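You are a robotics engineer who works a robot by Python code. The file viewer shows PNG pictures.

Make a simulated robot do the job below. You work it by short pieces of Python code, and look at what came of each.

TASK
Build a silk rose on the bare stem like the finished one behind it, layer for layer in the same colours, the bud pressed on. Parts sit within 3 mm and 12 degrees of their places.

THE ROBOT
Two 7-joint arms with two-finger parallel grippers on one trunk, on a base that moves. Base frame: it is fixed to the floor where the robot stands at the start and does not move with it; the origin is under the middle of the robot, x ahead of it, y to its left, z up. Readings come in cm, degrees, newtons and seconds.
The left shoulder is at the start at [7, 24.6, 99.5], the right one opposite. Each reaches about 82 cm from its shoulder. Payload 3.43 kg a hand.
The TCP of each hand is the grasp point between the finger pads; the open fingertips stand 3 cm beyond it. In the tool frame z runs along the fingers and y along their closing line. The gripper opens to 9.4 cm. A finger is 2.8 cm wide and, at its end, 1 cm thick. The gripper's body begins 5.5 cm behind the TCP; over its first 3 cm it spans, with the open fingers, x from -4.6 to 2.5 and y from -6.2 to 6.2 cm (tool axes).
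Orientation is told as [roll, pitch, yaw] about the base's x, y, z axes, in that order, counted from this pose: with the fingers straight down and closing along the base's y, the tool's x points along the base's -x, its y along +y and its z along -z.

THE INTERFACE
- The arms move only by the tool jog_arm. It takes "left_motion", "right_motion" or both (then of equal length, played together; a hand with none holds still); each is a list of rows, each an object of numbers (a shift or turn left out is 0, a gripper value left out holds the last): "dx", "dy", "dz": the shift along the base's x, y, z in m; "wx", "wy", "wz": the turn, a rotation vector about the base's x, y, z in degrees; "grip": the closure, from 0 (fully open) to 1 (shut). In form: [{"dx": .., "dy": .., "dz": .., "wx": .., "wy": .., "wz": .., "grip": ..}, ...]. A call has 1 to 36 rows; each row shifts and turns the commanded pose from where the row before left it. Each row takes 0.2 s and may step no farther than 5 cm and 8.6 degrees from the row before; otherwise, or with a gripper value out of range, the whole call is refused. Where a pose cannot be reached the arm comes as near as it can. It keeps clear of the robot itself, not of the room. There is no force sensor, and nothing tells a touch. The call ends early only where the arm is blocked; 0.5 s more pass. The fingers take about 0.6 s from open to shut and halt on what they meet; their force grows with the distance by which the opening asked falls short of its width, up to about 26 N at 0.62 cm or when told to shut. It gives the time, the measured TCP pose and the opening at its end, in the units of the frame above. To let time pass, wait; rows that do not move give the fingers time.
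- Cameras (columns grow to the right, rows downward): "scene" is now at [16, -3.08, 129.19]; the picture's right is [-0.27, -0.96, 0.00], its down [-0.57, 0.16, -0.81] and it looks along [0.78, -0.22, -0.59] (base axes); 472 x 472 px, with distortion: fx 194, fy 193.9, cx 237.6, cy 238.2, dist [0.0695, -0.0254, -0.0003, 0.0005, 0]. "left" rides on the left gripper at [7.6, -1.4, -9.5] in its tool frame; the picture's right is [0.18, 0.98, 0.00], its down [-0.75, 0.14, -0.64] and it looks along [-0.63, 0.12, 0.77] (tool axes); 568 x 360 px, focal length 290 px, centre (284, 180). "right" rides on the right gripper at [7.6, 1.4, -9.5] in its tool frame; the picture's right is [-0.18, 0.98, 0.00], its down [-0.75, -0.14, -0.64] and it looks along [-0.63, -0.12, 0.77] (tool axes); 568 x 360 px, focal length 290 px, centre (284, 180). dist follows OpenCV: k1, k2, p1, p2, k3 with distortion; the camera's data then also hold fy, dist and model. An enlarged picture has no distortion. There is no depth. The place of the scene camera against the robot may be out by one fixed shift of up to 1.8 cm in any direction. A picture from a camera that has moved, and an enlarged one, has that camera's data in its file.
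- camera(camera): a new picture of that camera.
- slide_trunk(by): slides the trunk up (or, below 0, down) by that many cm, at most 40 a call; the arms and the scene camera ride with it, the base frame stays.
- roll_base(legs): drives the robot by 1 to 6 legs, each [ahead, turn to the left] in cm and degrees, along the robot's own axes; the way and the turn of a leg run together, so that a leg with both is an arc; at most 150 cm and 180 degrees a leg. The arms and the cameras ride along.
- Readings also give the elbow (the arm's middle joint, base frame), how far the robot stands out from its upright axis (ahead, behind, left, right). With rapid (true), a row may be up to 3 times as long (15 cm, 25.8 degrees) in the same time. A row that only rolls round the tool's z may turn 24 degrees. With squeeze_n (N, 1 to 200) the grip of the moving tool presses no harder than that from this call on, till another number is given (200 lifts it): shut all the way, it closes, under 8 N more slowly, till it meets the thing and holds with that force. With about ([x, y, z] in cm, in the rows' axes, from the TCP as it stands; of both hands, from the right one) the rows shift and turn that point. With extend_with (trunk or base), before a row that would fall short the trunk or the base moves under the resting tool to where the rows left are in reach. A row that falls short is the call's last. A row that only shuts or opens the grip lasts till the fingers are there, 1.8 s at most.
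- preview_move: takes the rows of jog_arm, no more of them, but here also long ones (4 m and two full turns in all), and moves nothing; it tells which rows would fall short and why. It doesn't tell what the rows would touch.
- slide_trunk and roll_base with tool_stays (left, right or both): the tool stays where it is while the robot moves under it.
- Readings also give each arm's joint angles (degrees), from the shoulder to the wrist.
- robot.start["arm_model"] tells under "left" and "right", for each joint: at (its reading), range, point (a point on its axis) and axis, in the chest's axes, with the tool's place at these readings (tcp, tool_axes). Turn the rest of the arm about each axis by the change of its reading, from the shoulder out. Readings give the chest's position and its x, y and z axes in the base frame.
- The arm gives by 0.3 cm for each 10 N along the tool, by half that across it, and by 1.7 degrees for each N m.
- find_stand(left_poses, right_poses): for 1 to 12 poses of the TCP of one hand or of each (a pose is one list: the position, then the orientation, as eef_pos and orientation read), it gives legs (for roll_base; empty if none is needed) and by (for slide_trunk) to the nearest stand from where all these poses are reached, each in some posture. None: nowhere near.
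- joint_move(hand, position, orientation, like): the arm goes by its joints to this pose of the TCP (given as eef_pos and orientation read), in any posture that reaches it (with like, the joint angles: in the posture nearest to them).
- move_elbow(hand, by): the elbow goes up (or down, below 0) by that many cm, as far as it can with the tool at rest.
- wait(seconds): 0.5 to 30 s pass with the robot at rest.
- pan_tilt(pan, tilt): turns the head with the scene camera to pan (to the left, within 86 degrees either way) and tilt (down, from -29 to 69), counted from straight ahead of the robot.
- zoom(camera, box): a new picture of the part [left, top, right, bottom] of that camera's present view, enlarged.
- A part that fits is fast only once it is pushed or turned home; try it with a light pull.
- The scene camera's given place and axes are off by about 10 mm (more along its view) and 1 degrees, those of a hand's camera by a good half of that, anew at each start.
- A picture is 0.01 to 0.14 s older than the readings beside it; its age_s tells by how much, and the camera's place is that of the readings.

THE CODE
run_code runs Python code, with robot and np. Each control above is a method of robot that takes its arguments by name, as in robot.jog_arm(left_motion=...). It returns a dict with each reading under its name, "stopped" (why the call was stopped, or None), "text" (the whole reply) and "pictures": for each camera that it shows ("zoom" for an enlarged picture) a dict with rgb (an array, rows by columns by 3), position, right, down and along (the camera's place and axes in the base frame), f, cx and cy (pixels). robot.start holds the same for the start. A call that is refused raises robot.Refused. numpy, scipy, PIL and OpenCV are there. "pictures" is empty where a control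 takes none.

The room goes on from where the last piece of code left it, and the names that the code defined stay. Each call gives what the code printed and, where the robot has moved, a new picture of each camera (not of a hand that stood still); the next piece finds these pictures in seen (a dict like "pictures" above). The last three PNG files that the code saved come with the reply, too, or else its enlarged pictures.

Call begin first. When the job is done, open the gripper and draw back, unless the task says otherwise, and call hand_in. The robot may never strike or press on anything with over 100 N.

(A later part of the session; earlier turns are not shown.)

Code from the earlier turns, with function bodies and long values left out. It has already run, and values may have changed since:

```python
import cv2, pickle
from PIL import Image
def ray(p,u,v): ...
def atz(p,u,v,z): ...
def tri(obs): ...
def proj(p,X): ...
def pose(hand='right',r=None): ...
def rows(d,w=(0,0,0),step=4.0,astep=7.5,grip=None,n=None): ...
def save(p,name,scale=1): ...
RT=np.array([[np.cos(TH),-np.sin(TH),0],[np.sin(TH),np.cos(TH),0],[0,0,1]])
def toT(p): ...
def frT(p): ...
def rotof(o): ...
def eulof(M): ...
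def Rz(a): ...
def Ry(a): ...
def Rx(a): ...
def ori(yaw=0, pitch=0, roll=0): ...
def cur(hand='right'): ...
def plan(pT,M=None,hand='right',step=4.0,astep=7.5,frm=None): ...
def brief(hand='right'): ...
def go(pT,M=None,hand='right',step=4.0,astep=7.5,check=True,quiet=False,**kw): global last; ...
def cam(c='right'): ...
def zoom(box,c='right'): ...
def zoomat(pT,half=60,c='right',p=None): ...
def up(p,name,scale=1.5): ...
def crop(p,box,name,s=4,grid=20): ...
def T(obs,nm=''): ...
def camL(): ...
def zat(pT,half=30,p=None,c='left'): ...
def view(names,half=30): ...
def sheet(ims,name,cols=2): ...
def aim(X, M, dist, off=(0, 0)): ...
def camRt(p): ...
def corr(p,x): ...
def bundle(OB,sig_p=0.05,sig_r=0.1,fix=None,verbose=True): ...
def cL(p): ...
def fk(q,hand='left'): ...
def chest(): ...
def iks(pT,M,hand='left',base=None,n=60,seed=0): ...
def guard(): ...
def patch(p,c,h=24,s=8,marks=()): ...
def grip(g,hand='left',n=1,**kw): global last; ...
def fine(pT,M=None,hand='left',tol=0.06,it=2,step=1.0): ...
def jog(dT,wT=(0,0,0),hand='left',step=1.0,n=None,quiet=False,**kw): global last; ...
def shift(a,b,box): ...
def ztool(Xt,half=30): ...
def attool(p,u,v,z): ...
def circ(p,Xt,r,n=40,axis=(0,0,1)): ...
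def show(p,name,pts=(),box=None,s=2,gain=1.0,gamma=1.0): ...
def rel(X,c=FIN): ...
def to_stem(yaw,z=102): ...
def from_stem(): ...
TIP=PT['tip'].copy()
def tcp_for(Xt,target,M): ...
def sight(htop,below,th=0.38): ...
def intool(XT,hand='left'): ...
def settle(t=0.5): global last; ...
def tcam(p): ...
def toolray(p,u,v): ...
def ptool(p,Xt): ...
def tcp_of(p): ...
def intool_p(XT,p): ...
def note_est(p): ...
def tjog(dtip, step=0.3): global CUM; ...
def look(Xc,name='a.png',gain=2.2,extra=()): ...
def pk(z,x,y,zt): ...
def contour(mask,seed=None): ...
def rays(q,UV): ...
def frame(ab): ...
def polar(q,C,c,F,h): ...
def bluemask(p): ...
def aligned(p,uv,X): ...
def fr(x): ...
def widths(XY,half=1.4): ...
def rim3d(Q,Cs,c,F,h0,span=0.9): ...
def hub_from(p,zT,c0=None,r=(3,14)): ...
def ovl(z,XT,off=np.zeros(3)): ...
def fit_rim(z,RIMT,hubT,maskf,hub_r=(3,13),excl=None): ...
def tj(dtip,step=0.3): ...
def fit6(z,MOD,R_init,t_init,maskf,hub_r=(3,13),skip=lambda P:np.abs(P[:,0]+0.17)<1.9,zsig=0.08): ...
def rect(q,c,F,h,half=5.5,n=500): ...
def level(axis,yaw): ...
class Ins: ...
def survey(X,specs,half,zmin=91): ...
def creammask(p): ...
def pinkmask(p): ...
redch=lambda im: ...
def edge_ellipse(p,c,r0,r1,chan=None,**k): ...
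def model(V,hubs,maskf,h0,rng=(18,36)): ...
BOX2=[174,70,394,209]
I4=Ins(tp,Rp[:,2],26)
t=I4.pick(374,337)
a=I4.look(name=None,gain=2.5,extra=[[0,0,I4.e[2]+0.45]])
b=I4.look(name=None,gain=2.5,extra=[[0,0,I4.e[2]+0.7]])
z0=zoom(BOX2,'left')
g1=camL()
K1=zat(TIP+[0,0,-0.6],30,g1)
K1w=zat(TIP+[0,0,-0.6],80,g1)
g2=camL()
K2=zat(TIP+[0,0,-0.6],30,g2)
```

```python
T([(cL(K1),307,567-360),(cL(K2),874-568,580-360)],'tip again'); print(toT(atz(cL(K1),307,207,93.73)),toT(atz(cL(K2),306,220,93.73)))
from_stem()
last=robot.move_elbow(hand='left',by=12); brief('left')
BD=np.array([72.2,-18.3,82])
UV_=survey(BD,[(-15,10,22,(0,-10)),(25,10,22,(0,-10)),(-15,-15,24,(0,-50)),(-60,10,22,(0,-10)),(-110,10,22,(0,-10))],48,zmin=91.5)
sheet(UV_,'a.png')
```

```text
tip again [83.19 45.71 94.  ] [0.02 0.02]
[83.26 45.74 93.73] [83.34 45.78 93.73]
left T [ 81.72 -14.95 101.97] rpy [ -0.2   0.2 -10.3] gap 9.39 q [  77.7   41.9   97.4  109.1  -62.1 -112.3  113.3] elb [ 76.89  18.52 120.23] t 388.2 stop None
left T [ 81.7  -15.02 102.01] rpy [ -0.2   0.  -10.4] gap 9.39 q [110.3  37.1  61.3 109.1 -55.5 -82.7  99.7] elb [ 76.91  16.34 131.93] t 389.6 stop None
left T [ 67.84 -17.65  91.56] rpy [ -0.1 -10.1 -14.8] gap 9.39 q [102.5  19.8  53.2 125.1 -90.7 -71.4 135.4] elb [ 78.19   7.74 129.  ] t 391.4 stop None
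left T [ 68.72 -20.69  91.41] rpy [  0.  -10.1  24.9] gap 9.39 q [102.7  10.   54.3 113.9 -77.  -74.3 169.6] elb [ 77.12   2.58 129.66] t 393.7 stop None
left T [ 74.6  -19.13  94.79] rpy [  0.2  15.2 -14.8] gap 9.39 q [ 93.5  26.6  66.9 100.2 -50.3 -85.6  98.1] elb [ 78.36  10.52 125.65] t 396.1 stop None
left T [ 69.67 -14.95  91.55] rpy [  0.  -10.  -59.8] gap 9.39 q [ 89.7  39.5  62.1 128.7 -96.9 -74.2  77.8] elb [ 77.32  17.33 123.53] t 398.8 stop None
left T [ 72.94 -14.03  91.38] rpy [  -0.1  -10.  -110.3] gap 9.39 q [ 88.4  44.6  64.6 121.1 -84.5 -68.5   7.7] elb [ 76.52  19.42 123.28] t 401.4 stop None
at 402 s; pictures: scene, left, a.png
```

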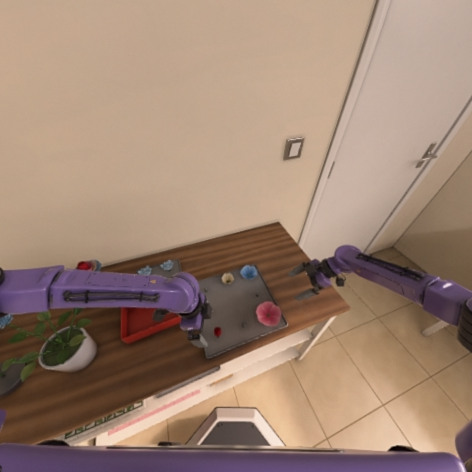

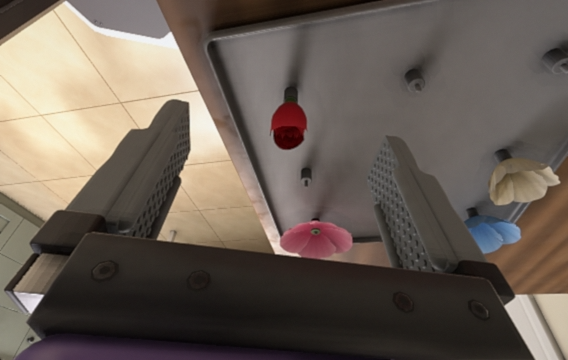

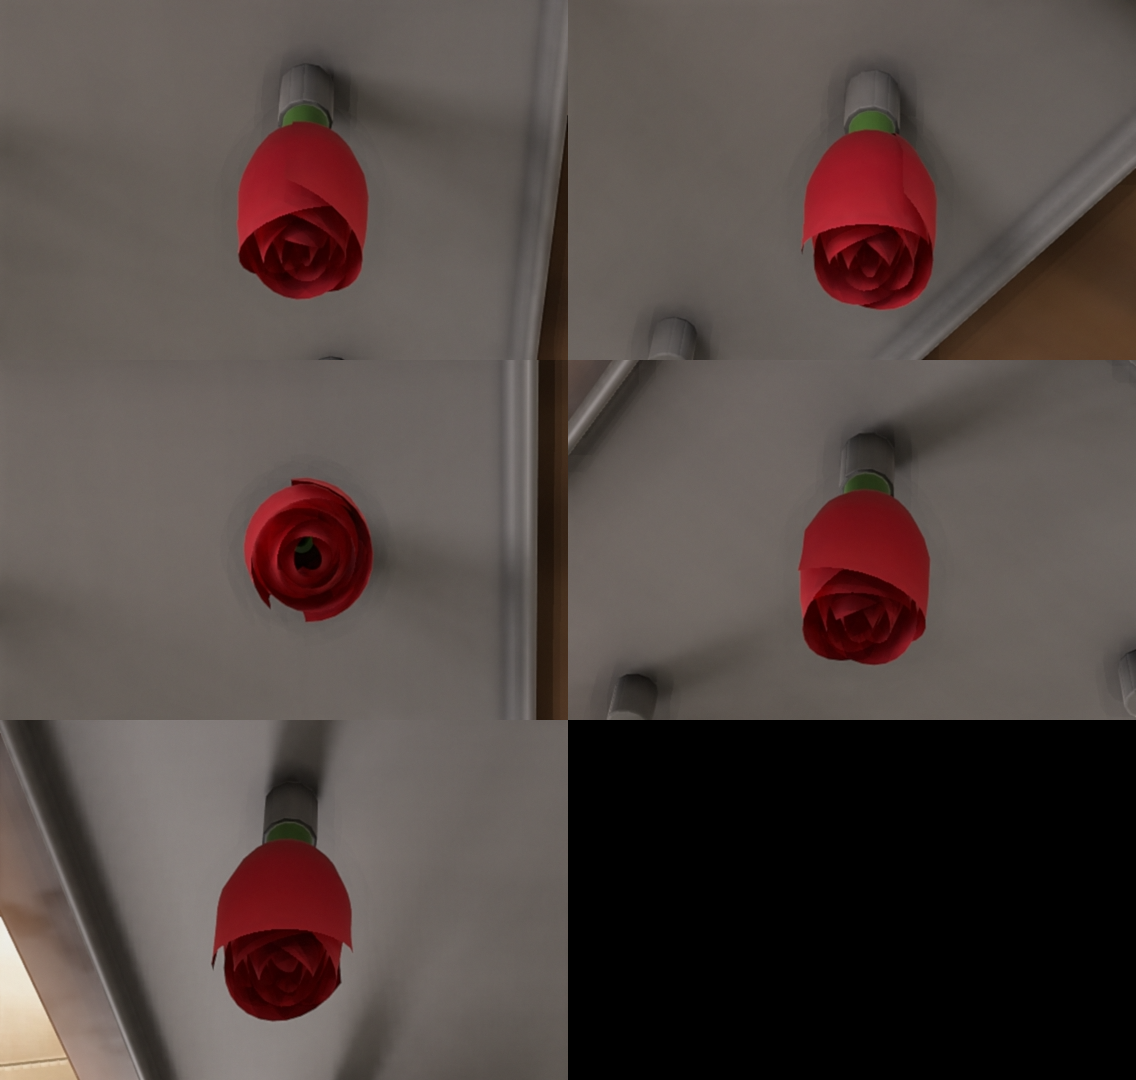

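```python
go([76,-51,88],ori(yaw=88,pitch=42),hand='right',step=2,astep=5)
settle()
O2=cam('right'); O2z=zoomat([72.2,-18.3,82],30,'right',O2); up(O2z,'a.png')
pegtop=[(305.5,123),(872-568,126),None,(869-568,486-360),(290,836-720)]
bc=T([(cL(p),*u) for p,u in zip(UV_,pegtop) if u],'socket bottom')
bt=T([(cL(p),*u) for p,u in zip(UV_,[(300,252),(870-568,264),(309,552-360),(863-568,617-360),(282,972-720)])],'bud top')
```

```text
right T [ 76.18 -50.84  87.89] rpy [ -0.1 -41.9  88.2] gap 9.42 q [ 72.6  43.9  76.9  62.3 -20.7 -81.2 -85.6] elb [ 45.93 -60.01 117.69] t 403.1 stop None
socket bottom [ 72.17 -18.11  79.88] [0.03 0.06 0.12 0.05]
bud top [ 72.09 -18.06  84.25] [0.08 0.01 0.07 0.14 0.03]
at 404 s; pictures: scene, right, a.png
```

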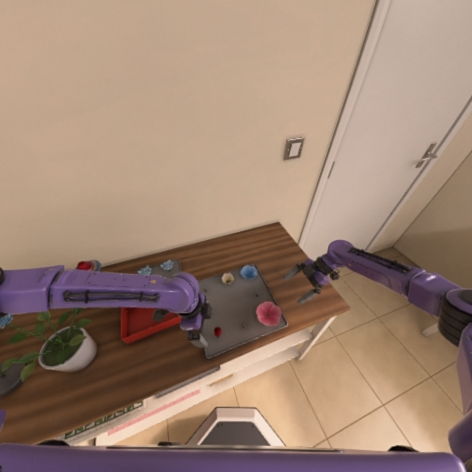

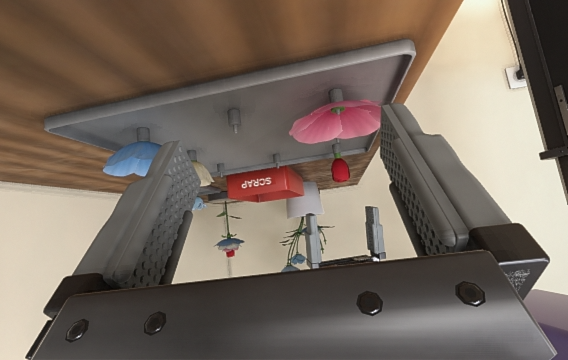

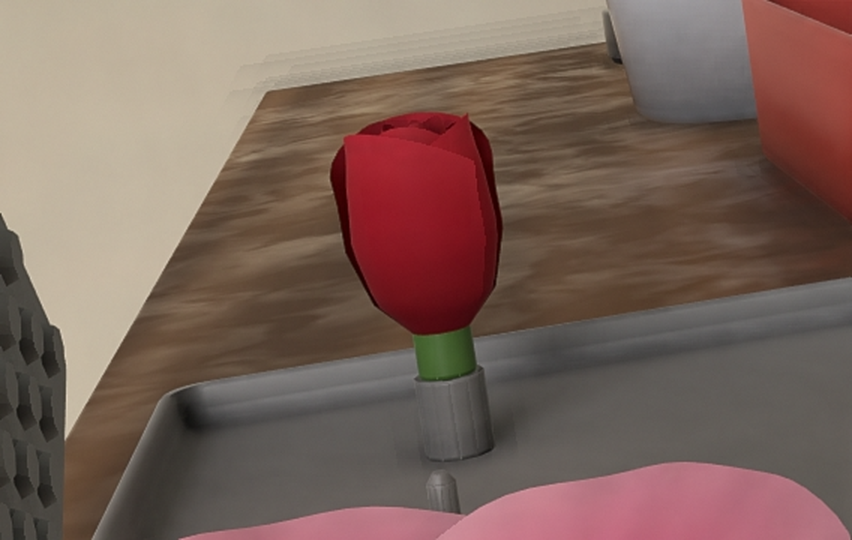

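```python
BS=np.array([72.13,-18.09,80.0])   # socket bottom centre on the peg
M=ori(yaw=-15,pitch=8); MT=RT.T@M
tcpG=BS+[0,0,2.6]-MT@np.array([0.0,0.05,3.0]); print(tcpG)
go(tcpG+[0,0,7],M,hand='left',step=2); guard()
grip(1-4.0/9.4)
go(tcpG+[0,0,2.6],M,hand='left',step=1); settle()
def budov(z,s0,ax,name='a.png',box=None,s=2,gain=1.6,extra=()):
    ax=np.array(ax)
    return show(z,name,[circ(z,s0,0.5,axis=ax),circ(z,s0+ax*4.25,1.15,axis=ax),circ(z,s0-ax*1.5,0.6,axis=ax)]+list(extra),s=s,gain=gain,box=box)
BOX3=[199,80,379,194]
z=zoom(BOX3,'left'); s0=intool_p(BS,z); print(s0,intool(BS)); ax=MT.T@np.array([0,0,1.])
budov(z,s0,ax);
```

```text
[ 71.71 -18.03  85.57]
left T [ 71.74 -18.03  92.33] rpy [ -0.2  -8.  -14.8] gap 9.39 q [ 93.1  28.4  62.6 119.3 -86.7 -79.7 124.2] elb [ 78.48  11.71 125.29] t 407.2 stop None
gap 4.0 None
left T [ 71.68 -18.02  88.2 ] rpy [  0.1  -7.9 -15.1] gap 4.0 q [ 87.6  26.8  60.6 115.3 -93.3 -76.8 123.6] elb [ 78.06  11.08 122.84] t 412.4 stop None
[ 0.66 -0.04  8.31] [0.67 0.04 8.18]
at 413 s; pictures: scene, left, a.png
```

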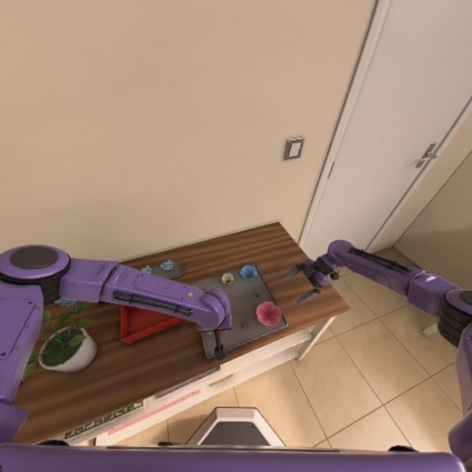

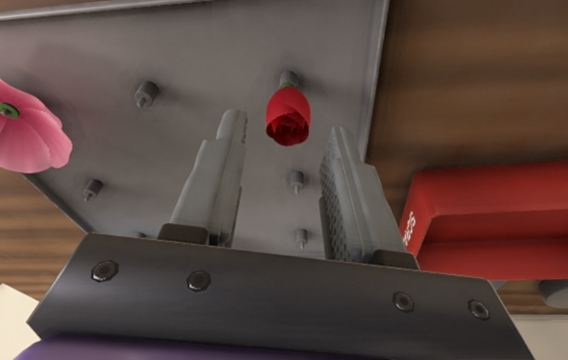

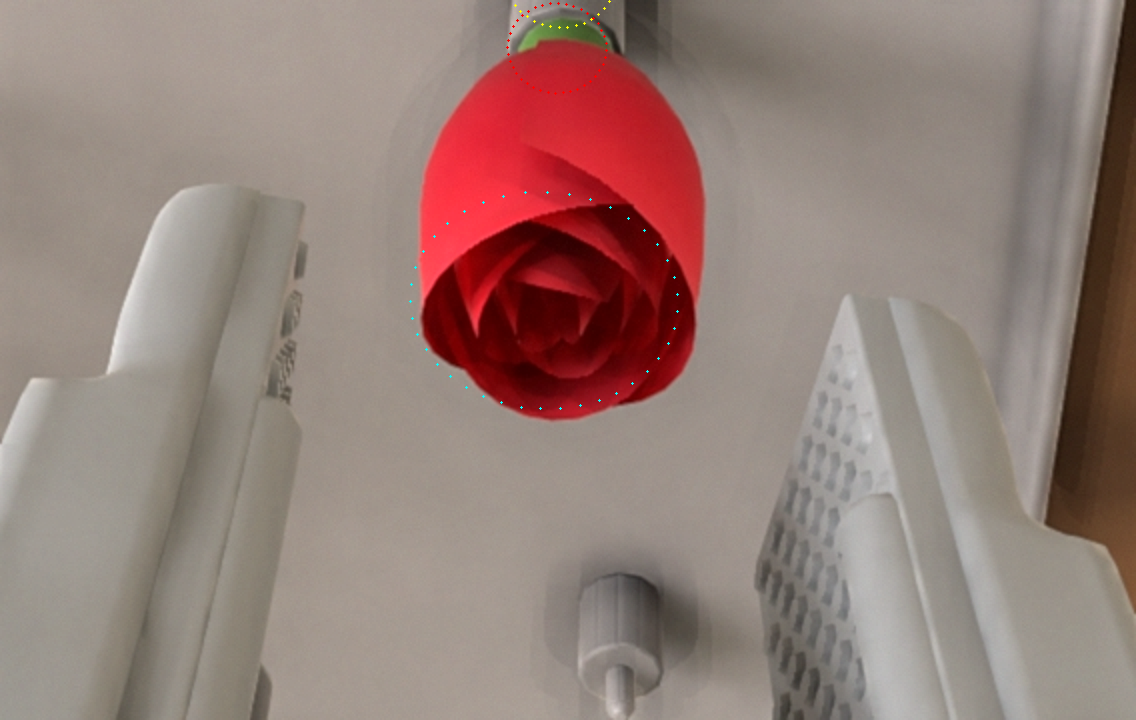

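```python
jog([0,0,-2.65],step=0.4); settle()
BOX4=[239,70,339,133]
z=zoom(BOX4,'left'); s0=(intool_p(BS,z)+intool(BS))/2; print(intool_p(BS,z),intool(BS)); Dpre=z
budov(z,s0,ax);
O3z=zoomat([72.2,-18.3,82],30,'right'); up(O3z,'b.png')
```

```text
left T [ 71.85 -18.09  85.48] rpy [  0.1  -7.9 -15.1] gap 4.0 q [ 84.8  25.3  58.7 112.  -97.  -74.  123.1] elb [ 78.14  10.15 120.91] t 414.9 stop None
[0.32 0.02 5.51] [0.42 0.06 5.46]
at 415 s; pictures: scene, left, a.png, b.png
```

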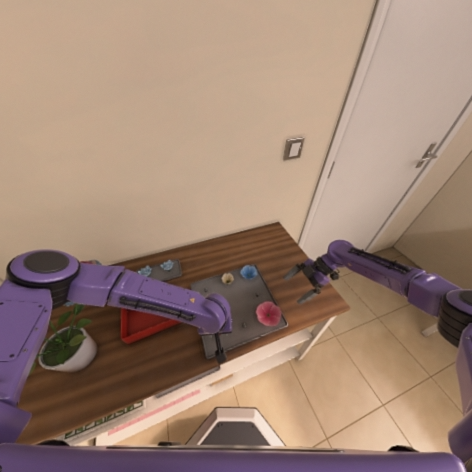

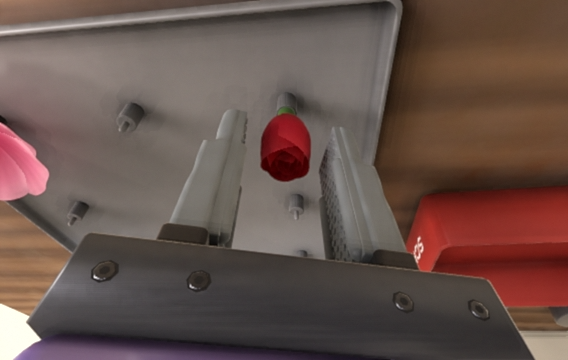

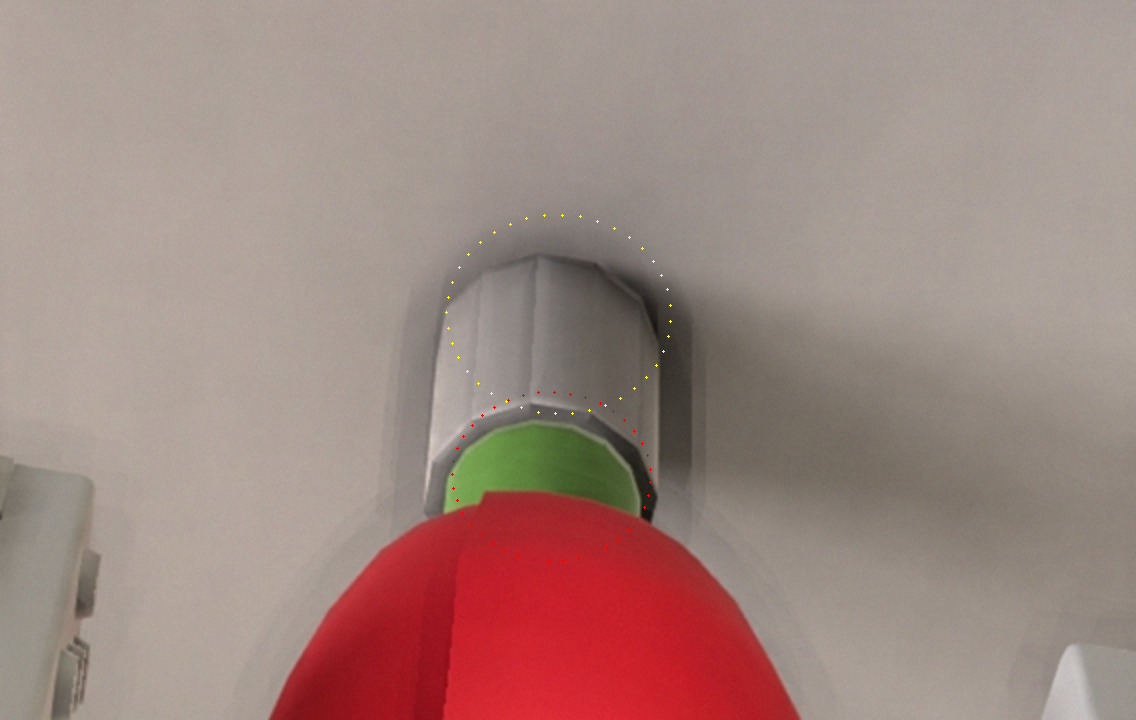

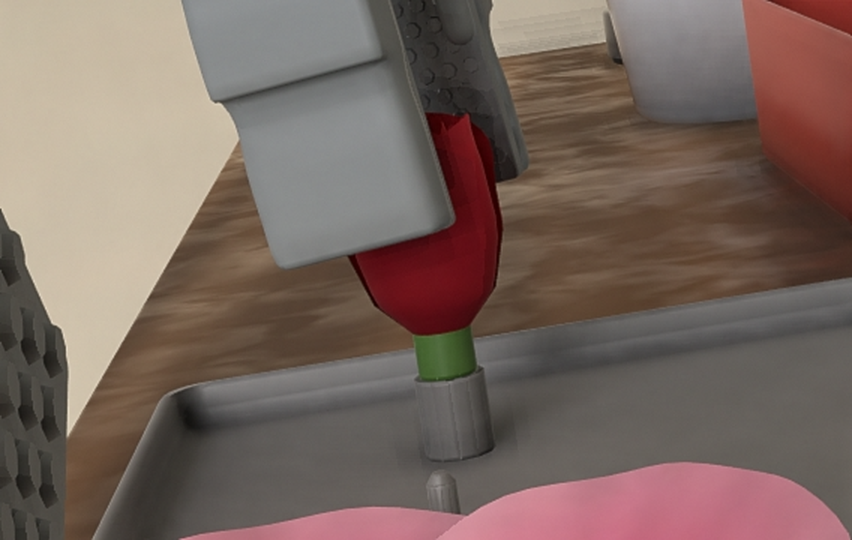

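```python
tj([0,0.04,0])
grip(1.0,squeeze_n=10); settle(); brief('left')
Dg=zoom(BOX4,'left'); zs=[intool_p(BS,Dg)[2],intool(BS)[2]]; print(zs)
Og=zoomat([72.2,-18.3,82],30,'right')
jog([0,0,0.6],step=0.15); jog([0,0,1.2],step=0.3); settle()
Dl=zoom(BOX4,'left'); Ol=zoomat([72.2,-18.3,83],30,'right')
sheet([Dg,Dl,Og['rgb'][::-1,::-1],Ol['rgb'][::-1,::-1]],'a.png')
```

```text
gap 2.49 None
left T [ 71.83 -18.1   85.44] rpy [  0.1  -7.9 -15.1] gap 2.54 q [ 84.7  25.2  58.7 112.  -97.  -73.9 123.1] elb [ 78.28  10.39 121.21] t 417.9 stop None
[np.float64(5.468477915243121), np.float64(5.428380879973696)]
left T [ 71.73 -18.04  86.17] rpy [  0.1  -7.9 -15.1] gap 2.54 q [ 85.6  25.4  58.9 112.7 -96.1 -74.3 123.2] elb [ 78.02  10.52 121.87] t 419.1 stop None
left T [ 71.62 -18.17  87.42] rpy [  0.1  -7.9 -15.1] gap 2.54 q [ 87.4  25.8  59.2 114.2 -94.4 -75.1 123.6] elb [ 78.29  10.32 122.47] t 420.3 stop None
at 421 s; pictures: scene, left, a.png
```

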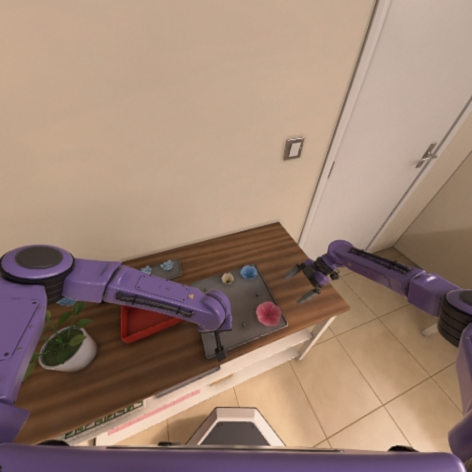

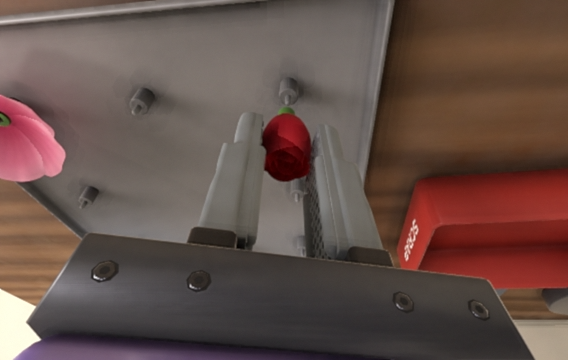

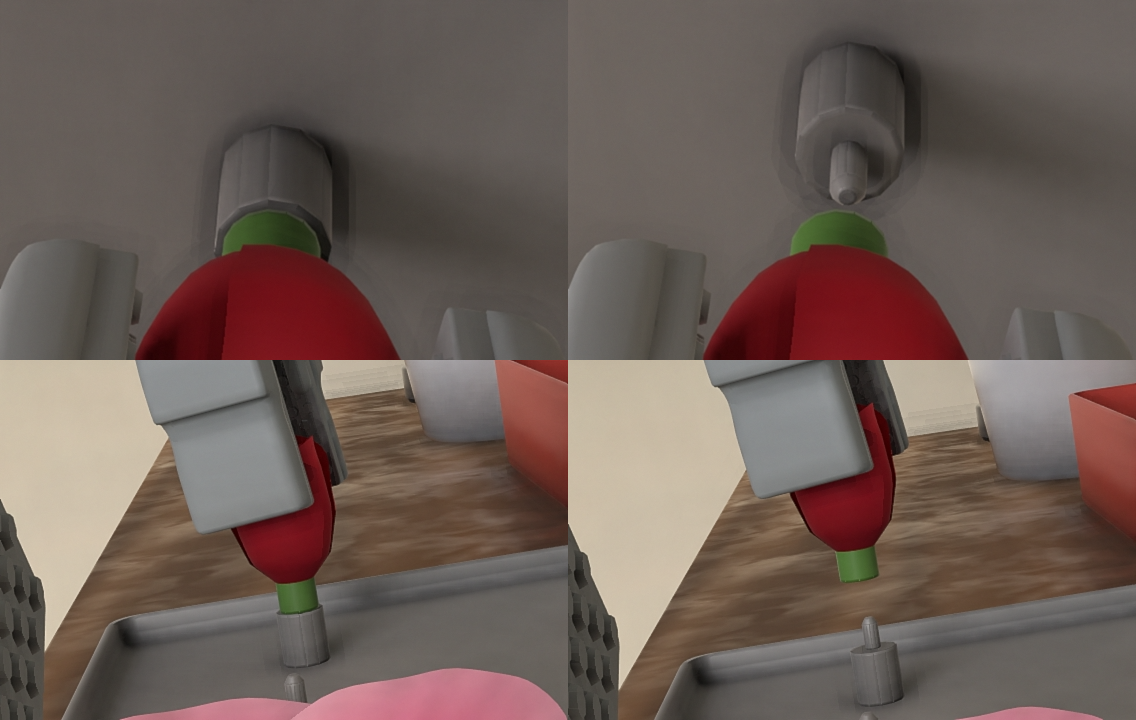

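```python
sb=attool(Dl,271.3,253.5,5.5); print('socket',sb)
ab=rotof(last['left_orientation']).T@np.array([0,0,1.]); print(ab)
class InsB(Ins):
    def look(s,name='a.png',gain=1.8,extra=(),target=None):
        target=TIP if target is None else target
        z=zoom(BOX4,'left');s.z=z
        a=s.MT@(intool(target)-s.h);b=s.MT@(intool_p(target,z)-s.h);s.E+=[a-s.cum,b-s.cum]
        s.e=np.mean(s.E[-8:],0)+s.cum
        print('rel est',s.e,'last',a,b,'gap',last['left_finger_gap'])
        return show(z,name,[s.ring(z,[0,0,0],0.5),s.ring(z,s.e,0.1)]+[s.ring(z,x,r_) for x,r_ in extra],box=(150,60,400,300),s=4,gain=gain,gamma=0.8)
    def pick(s,x,y,zrel=None):
        zrel=s.e[2] if zrel is None else zrel
        o,d=toolray(s.z,150+x/4-.5,60+y/4-.5);o=s.MT@(o-s.h);d=s.MT@d
        return o+d*(zrel-o[2])/d[2]
IT=InsB(sb,ab,-15)
IT.look(target=BS+[0,0,0.8]); 
# side camera: socket bottom and pin tip, in the plane v of the peg
def onv(p,u,v,vv):
    o,d=ray(p,u,v);o=toT(o);d=toT(d);return o+d*(vv-o[1])/d[1]
up(Ol,'b.png',2)
```

```text
socket [0.2  0.03 5.5 ]
[-0.14  0.   -0.99]
rel est [-0.06  0.14 -1.17] last [-0.07  0.18 -1.16] [-0.05  0.09 -1.18] gap 2.54
at 421 s; pictures: a.png, b.png
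```

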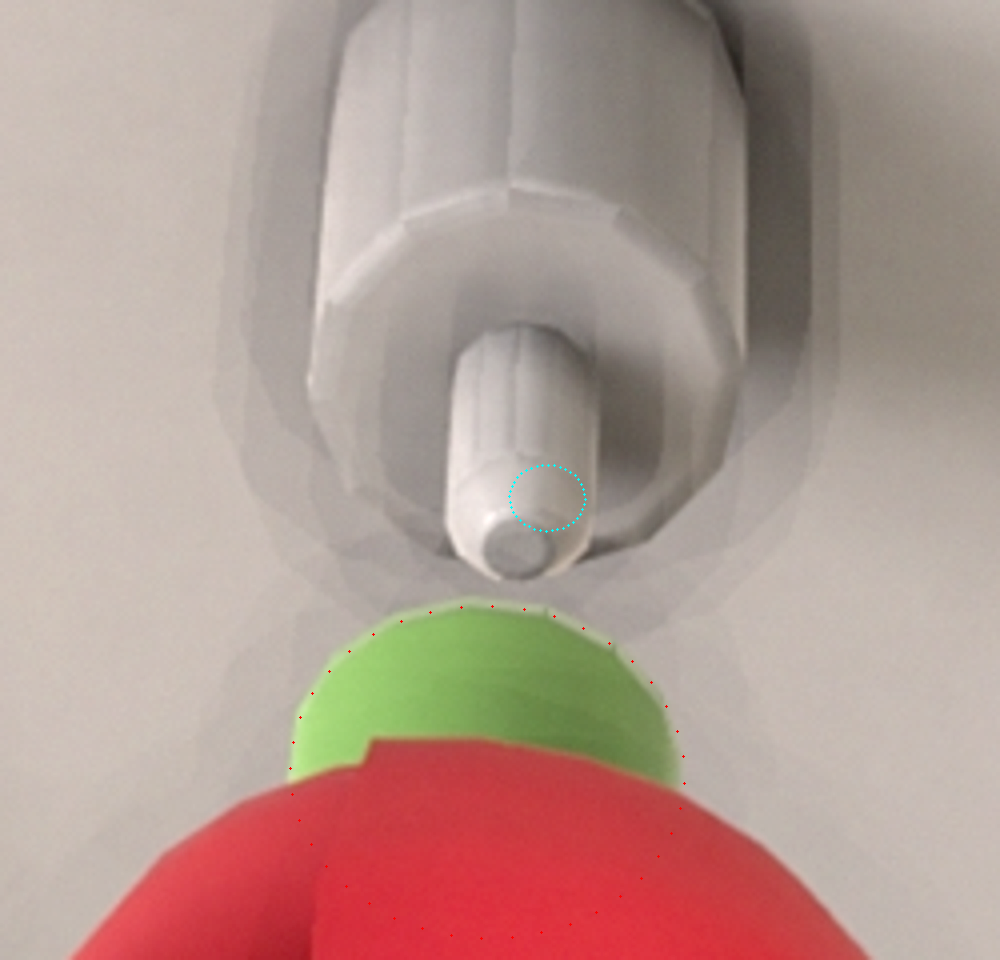

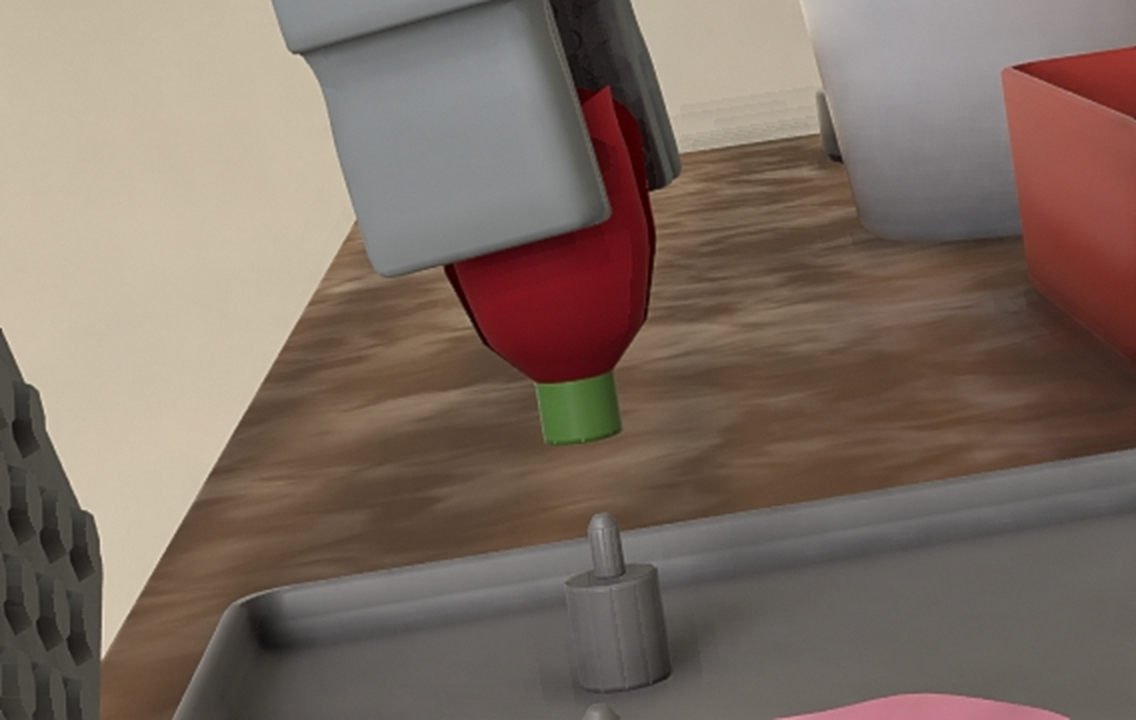

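```python
def un(x,y): return 567-(x-.5)/2,359-(y-.5)/2
a=onv(Ol,*un(583,434),-18.15); b=onv(Ol,*un(601,515),-18.09); c_=onv(Ol,*un(610,571),-18.09); d_=onv(Ol,*un(625,680),-18.09)
print('side cam: tip - socket',b-a,' pin',b-c_,' peg',c_-d_)
print('hand cam:',IT.pick(518,548),IT.pick(518,548,(b-a)[2]))
```

```text
side cam: tip - socket [ 0.06  0.06 -1.09]  pin [-0.    0.    0.75]  peg [0.03 0.   1.46]
hand cam: [ 0.09  0.05 -1.17] [ 0.04  0.05 -1.09]
at 421 s; pictures: none, as the robot has not moved
```

```python
go([74,-18,97],ori(yaw=-15,pitch=5),hand='left',step=2); guard()
to_stem(20)
if toT(last['left_elbow'])[2]<122: last=robot.move_elbow(hand='left',by=6); brief('left')
I5=InsB(sb,ab,20)
St=np.array([0,0,-1.25])
go(I5.tcp(St)+[0,0,6],I5.M,hand='left',step=2,astep=5); guard()
go(I5.tcp(St)+[0,0,1.2],I5.M,hand='left',step=1.5); guard(); settle()
a=I5.look(name='b.png',gain=2.2)
dd=St-I5.e; I5.mv(dd,step=0.3)
I5.look(gain=2.2);
```

```text
left T [ 74.06 -17.91  97.  ] rpy [ -0.   -5.3 -15.1] gap 2.54 q [ 99.1  32.   66.  118.6 -74.3 -82.5 116.4] elb [ 78.14  13.6  127.82] t 422.4 stop None
left T [ 82.03   0.07 110.92] rpy [-0.   0.2 -4.8] gap 2.54 q [ 120.4   70.    66.   124.1  -44.6 -107.4  101.8] elb [ 68.77  31.01 130.42] t 425.7 stop None
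left T [ 81.94  11.91 114.01] rpy [ 0.2 -0.2  5. ] gap 2.54 q [ 130.1   92.9   65.1  126.7  -35.7 -129.9  107.3] elb [ 61.35  36.89 124.95] t 427.3 stop None
left T [ 82.08  23.87 113.87] rpy [-0.2  0.1  9.8] gap 2.54 q [ 126.7  109.2   73.8  120.5  -31.6 -146.1  102. ] elb [ 54.69  38.35 120.51] t 428.9 stop None
left T [ 79.95  34.36 112.89] rpy [ 0.1  0.1 20. ] gap 2.54 q [ 114.9  119.    86.3  113.2  -36.2 -145.3   92.1] elb [ 48.89  39.12 120.01] t 430.3 stop None
left T [ 80.95  42.61 110.24] rpy [ 0.1  0.  19.9] gap 2.54 q [ 121.7  119.7   80.1   98.3  -48.  -141.8   73.3] elb [ 49.35  38.47 118.79] t 431.7 stop None
left T [ 81.    42.6  110.22] rpy [-0.2 -0.3 20. ] gap 2.54 q [  96.1  119.1   93.5   98.3  -49.2 -122.7   61.9] elb [ 47.99  39.34 123.91] t 432.9 stop None
left T [ 82.83  45.7  106.44] rpy [ 0.6 -7.7 20. ] gap 2.54 q [ 102.8  120.5   84.4   96.   -64.1 -107.6   50.1] elb [ 47.63  39.12 122.29] t 434.1 stop None
left T [ 82.79  45.33 101.7 ] rpy [-0.2 -7.8 20.1] gap 2.54 q [103.9 121.2  76.5  95.6 -69.4 -97.9  45.8] elb [ 47.34  38.98 121.29] t 435.6 stop None
rel est [ 0.07  0.09 -2.52] last [ 0.04  0.13 -2.51] [ 0.1   0.05 -2.52] gap 2.54
rel est [-0.02 -0.   -1.22] last [-0.01  0.02 -1.12] [-0.07 -0.02 -1.28] gap 2.54
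at 438 s; pictures: scene, left, b.png, a.png
```

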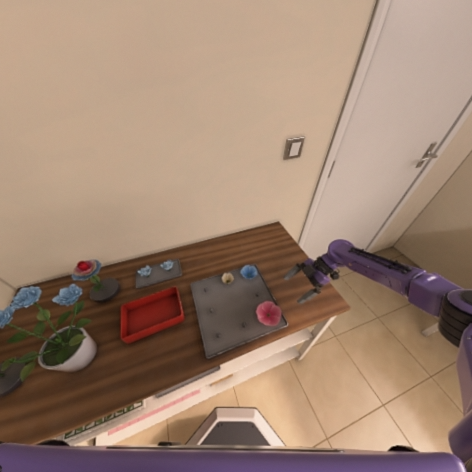

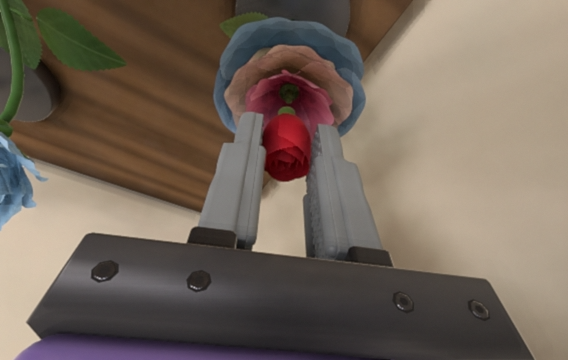

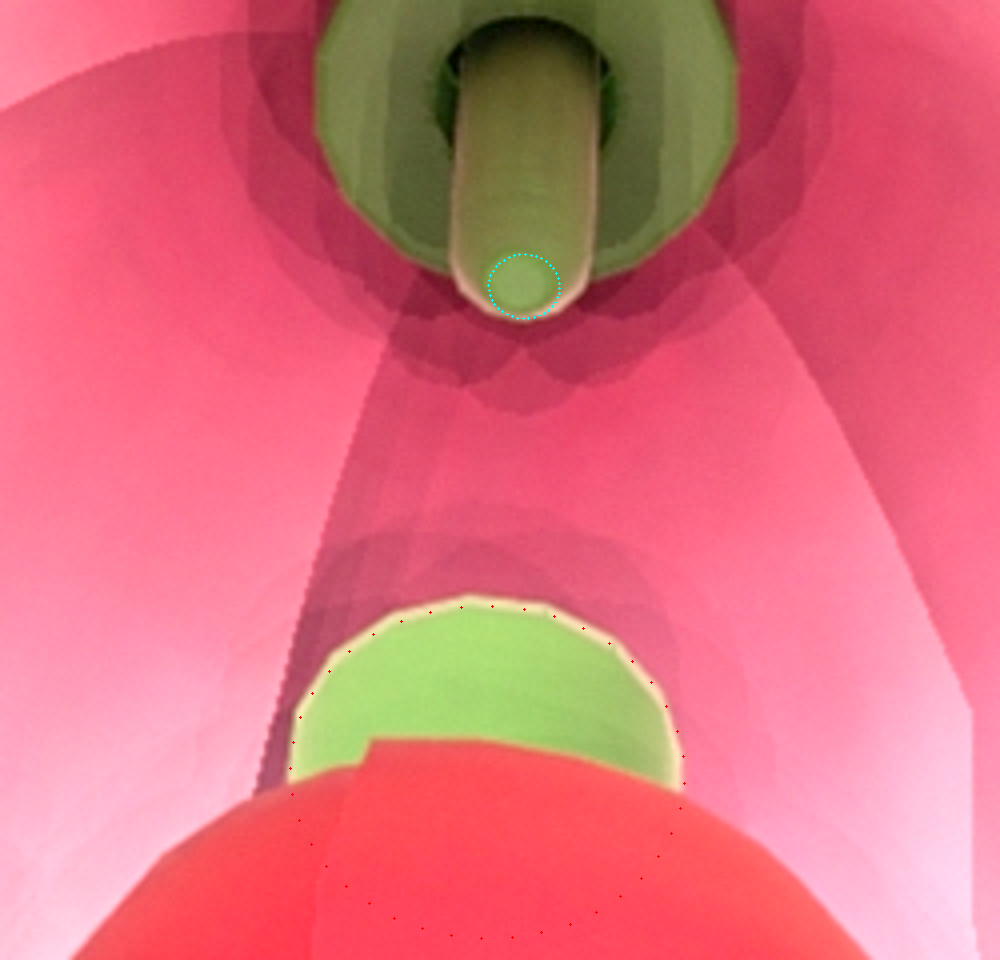

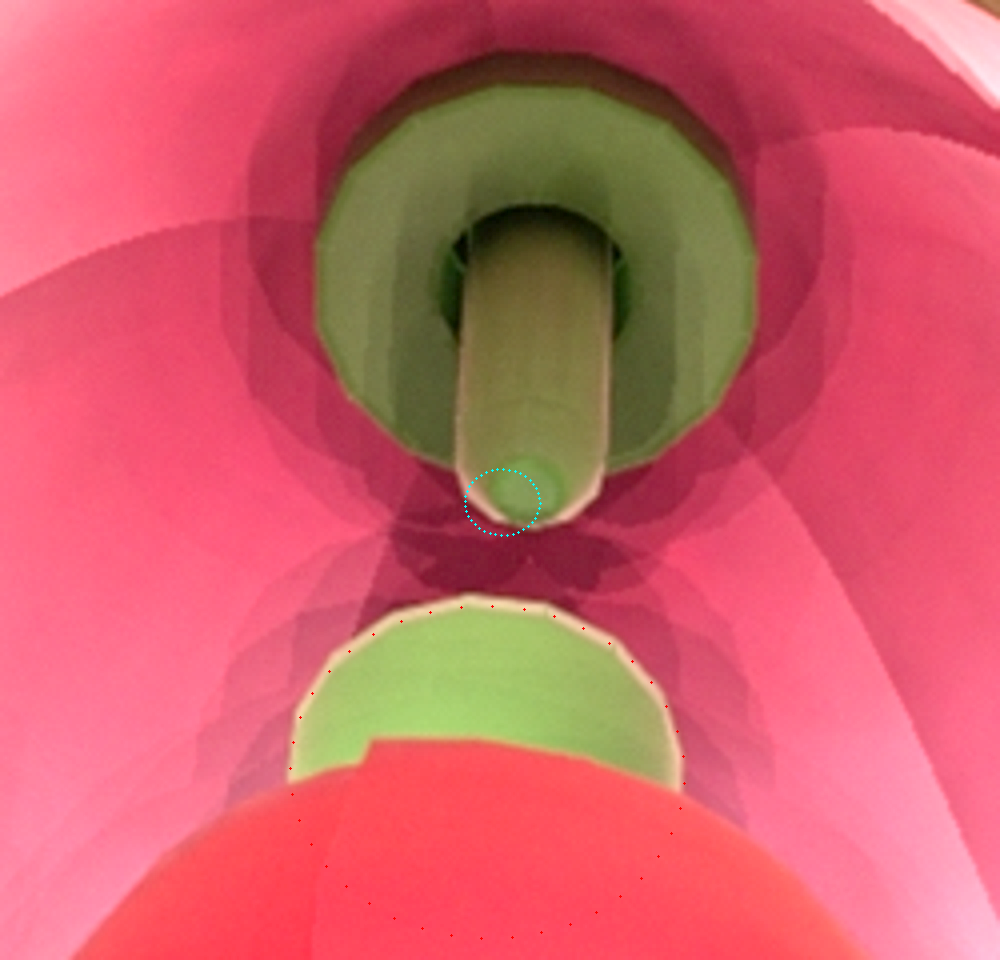

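```python
t=I5.pick(529,492); hbp=I5.pick(536,281,t[2]-1.1); print(t,hbp); DH=hbp-t
I5.mv([-t[0]*0.9,-t[1]*0.9,0.3]); 
a=I5.look(name='b.png',gain=2.2,extra=[([0,0,I5.e[2]+0.3],0.1),(DH+[0,0,I5.e[2]+0.3],0.6)])
I5.mv([0,0,0.6])
I5.look(gain=2.2,extra=[(DH+[0,0,I5.e[2]+0.6],0.6),(DH+[0,0,I5.e[2]+0.6],0.27)]);
```

```text
[-0.09  0.04 -1.22] [-0.06  0.05 -2.32]
rel est [ 0.02 -0.05 -0.96] last [-0.07  0.02 -1.02] [-0.04 -0.15 -1.07] gap 2.54
rel est [ 0.03 -0.05 -0.34] last [ 0.05 -0.   -0.22] [ 0.06 -0.11 -0.32] gap 2.54
at 441 s; pictures: scene, left, b.png, a.png
```

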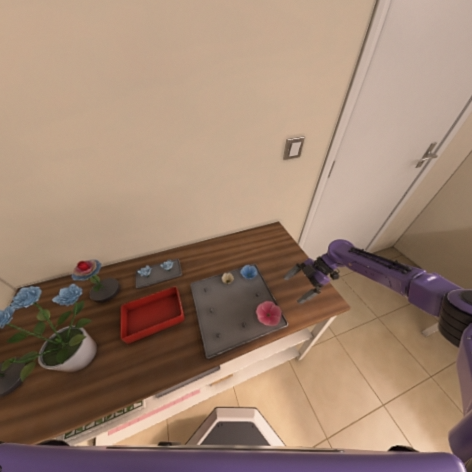

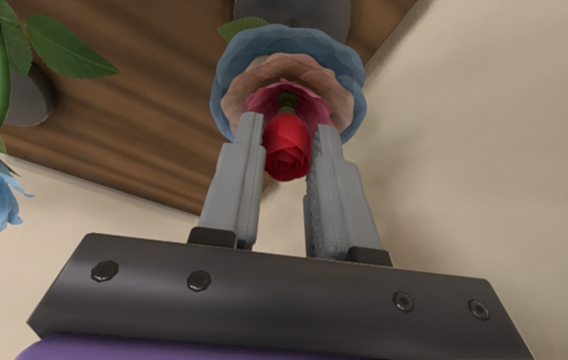

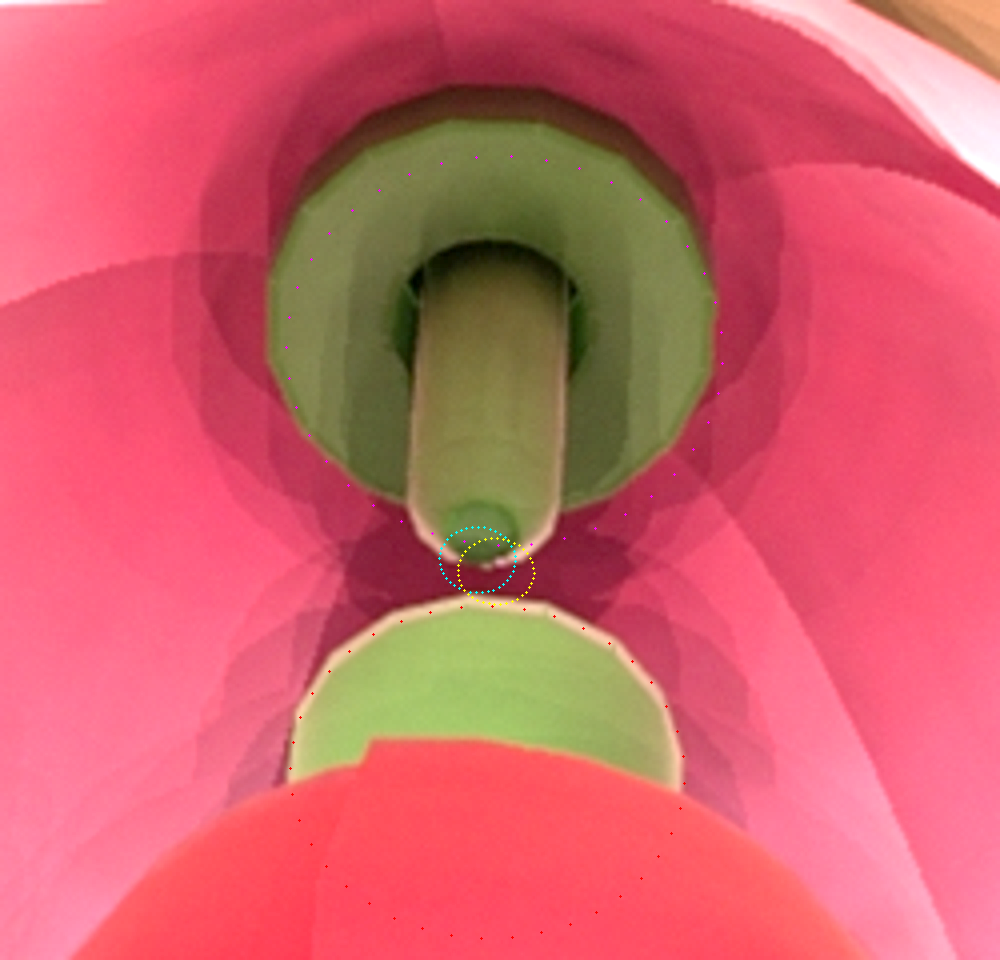

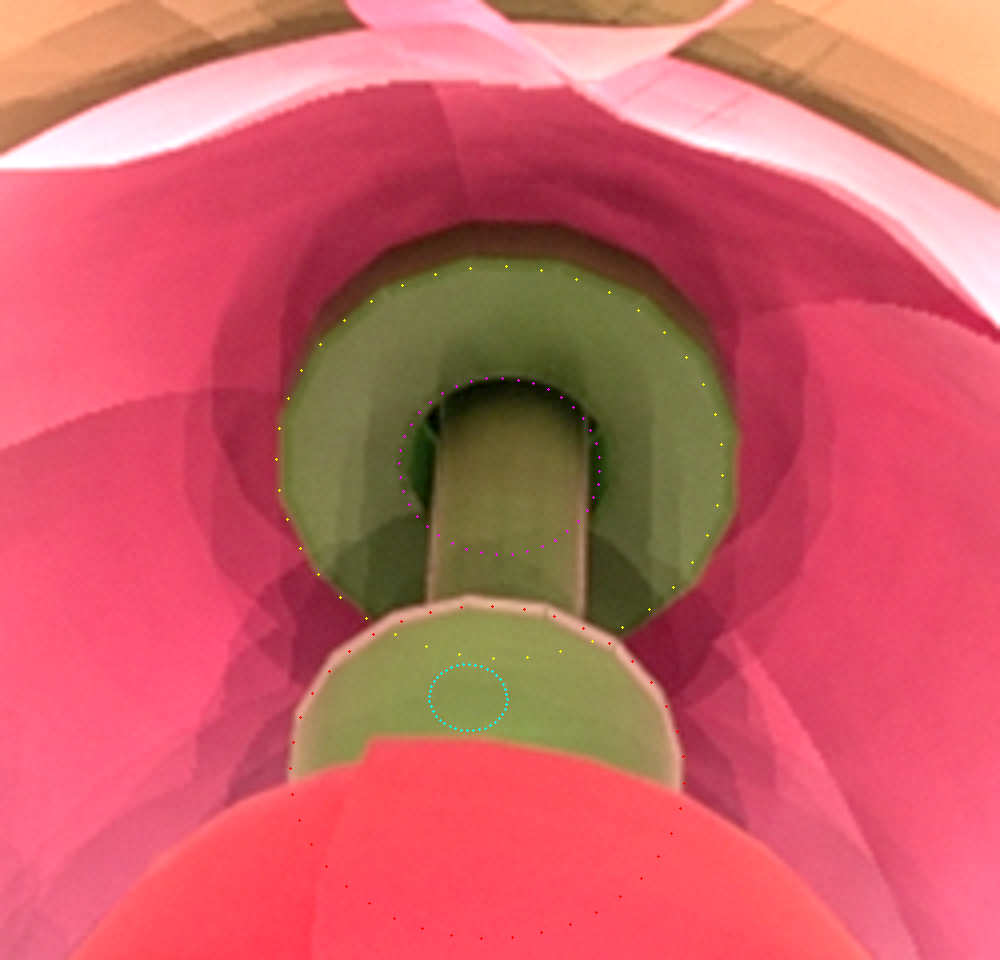

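```python
I5.mv([0.01,-0.02,0.5],step=0.15)
a=I5.look(name=None,gain=2.2,extra=[(DH+[0,0,I5.e[2]+0.5],0.6)])
sh=shift(Dl,I5.z,[225,235,320,300]); print('bud shift',sh)
Image.fromarray(a).save('a.png')
```

```text
rel est [-0.02 -0.08  0.15] last [-0.13 -0.06  0.12] [-0.14 -0.14  0.11] gap 2.54
bud shift (array([ -42.65, -124.89]), np.float32(0.8371157))
at 443 s; pictures: scene, left, a.png
```

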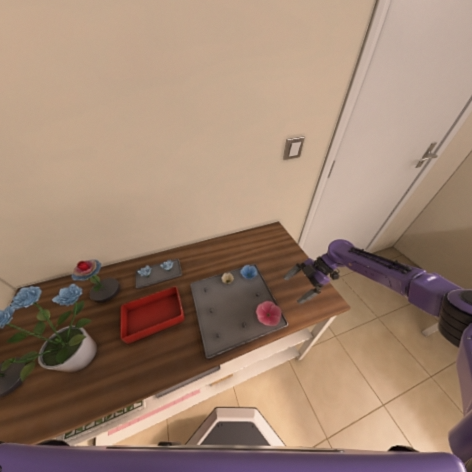

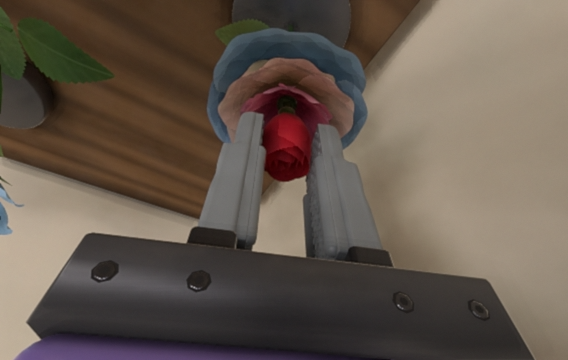

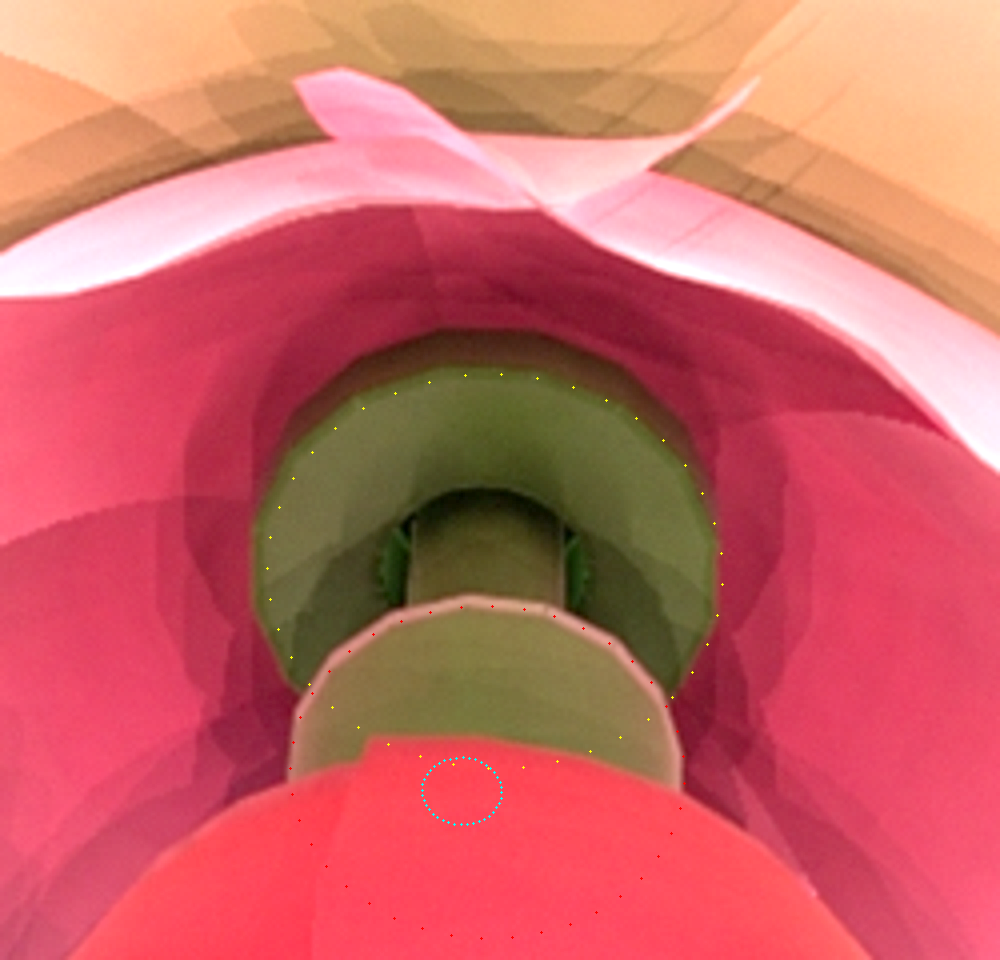

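```python
I5.mv([0,0.01,0.28],step=0.14); a=I5.look(name=None,gain=2.2,extra=[(DH+[0,0,I5.e[2]+0.28],0.6)])
I5.mv([0,0,0.25],step=0.13); b=I5.look(name=None,gain=2.2,extra=[(DH+[0,0,I5.e[2]+0.25],0.6)])
sheet([cv2.resize(a,None,fx=.7,fy=.7),cv2.resize(b,None,fx=.7,fy=.7)],'a.png'); brief('left')
```

```text
rel est [-0.02 -0.08  0.42] last [ 0.07 -0.01  0.41] [ 0.02 -0.18  0.48] gap 2.54
rel est [ 0.02 -0.07  0.68] last [0.08 0.04 0.62] [ 0.13 -0.07  0.65] gap 2.54
left T [82.76 45.41 98.59] rpy [-0.2 -7.6 20.1] gap 2.54 q [104.3 120.7  71.4  94.1 -72.3 -91.8  43.1] elb [ 47.13  39.19 120.97] t 445.4 stop None
at 445 s; pictures: scene, left, a.png
```

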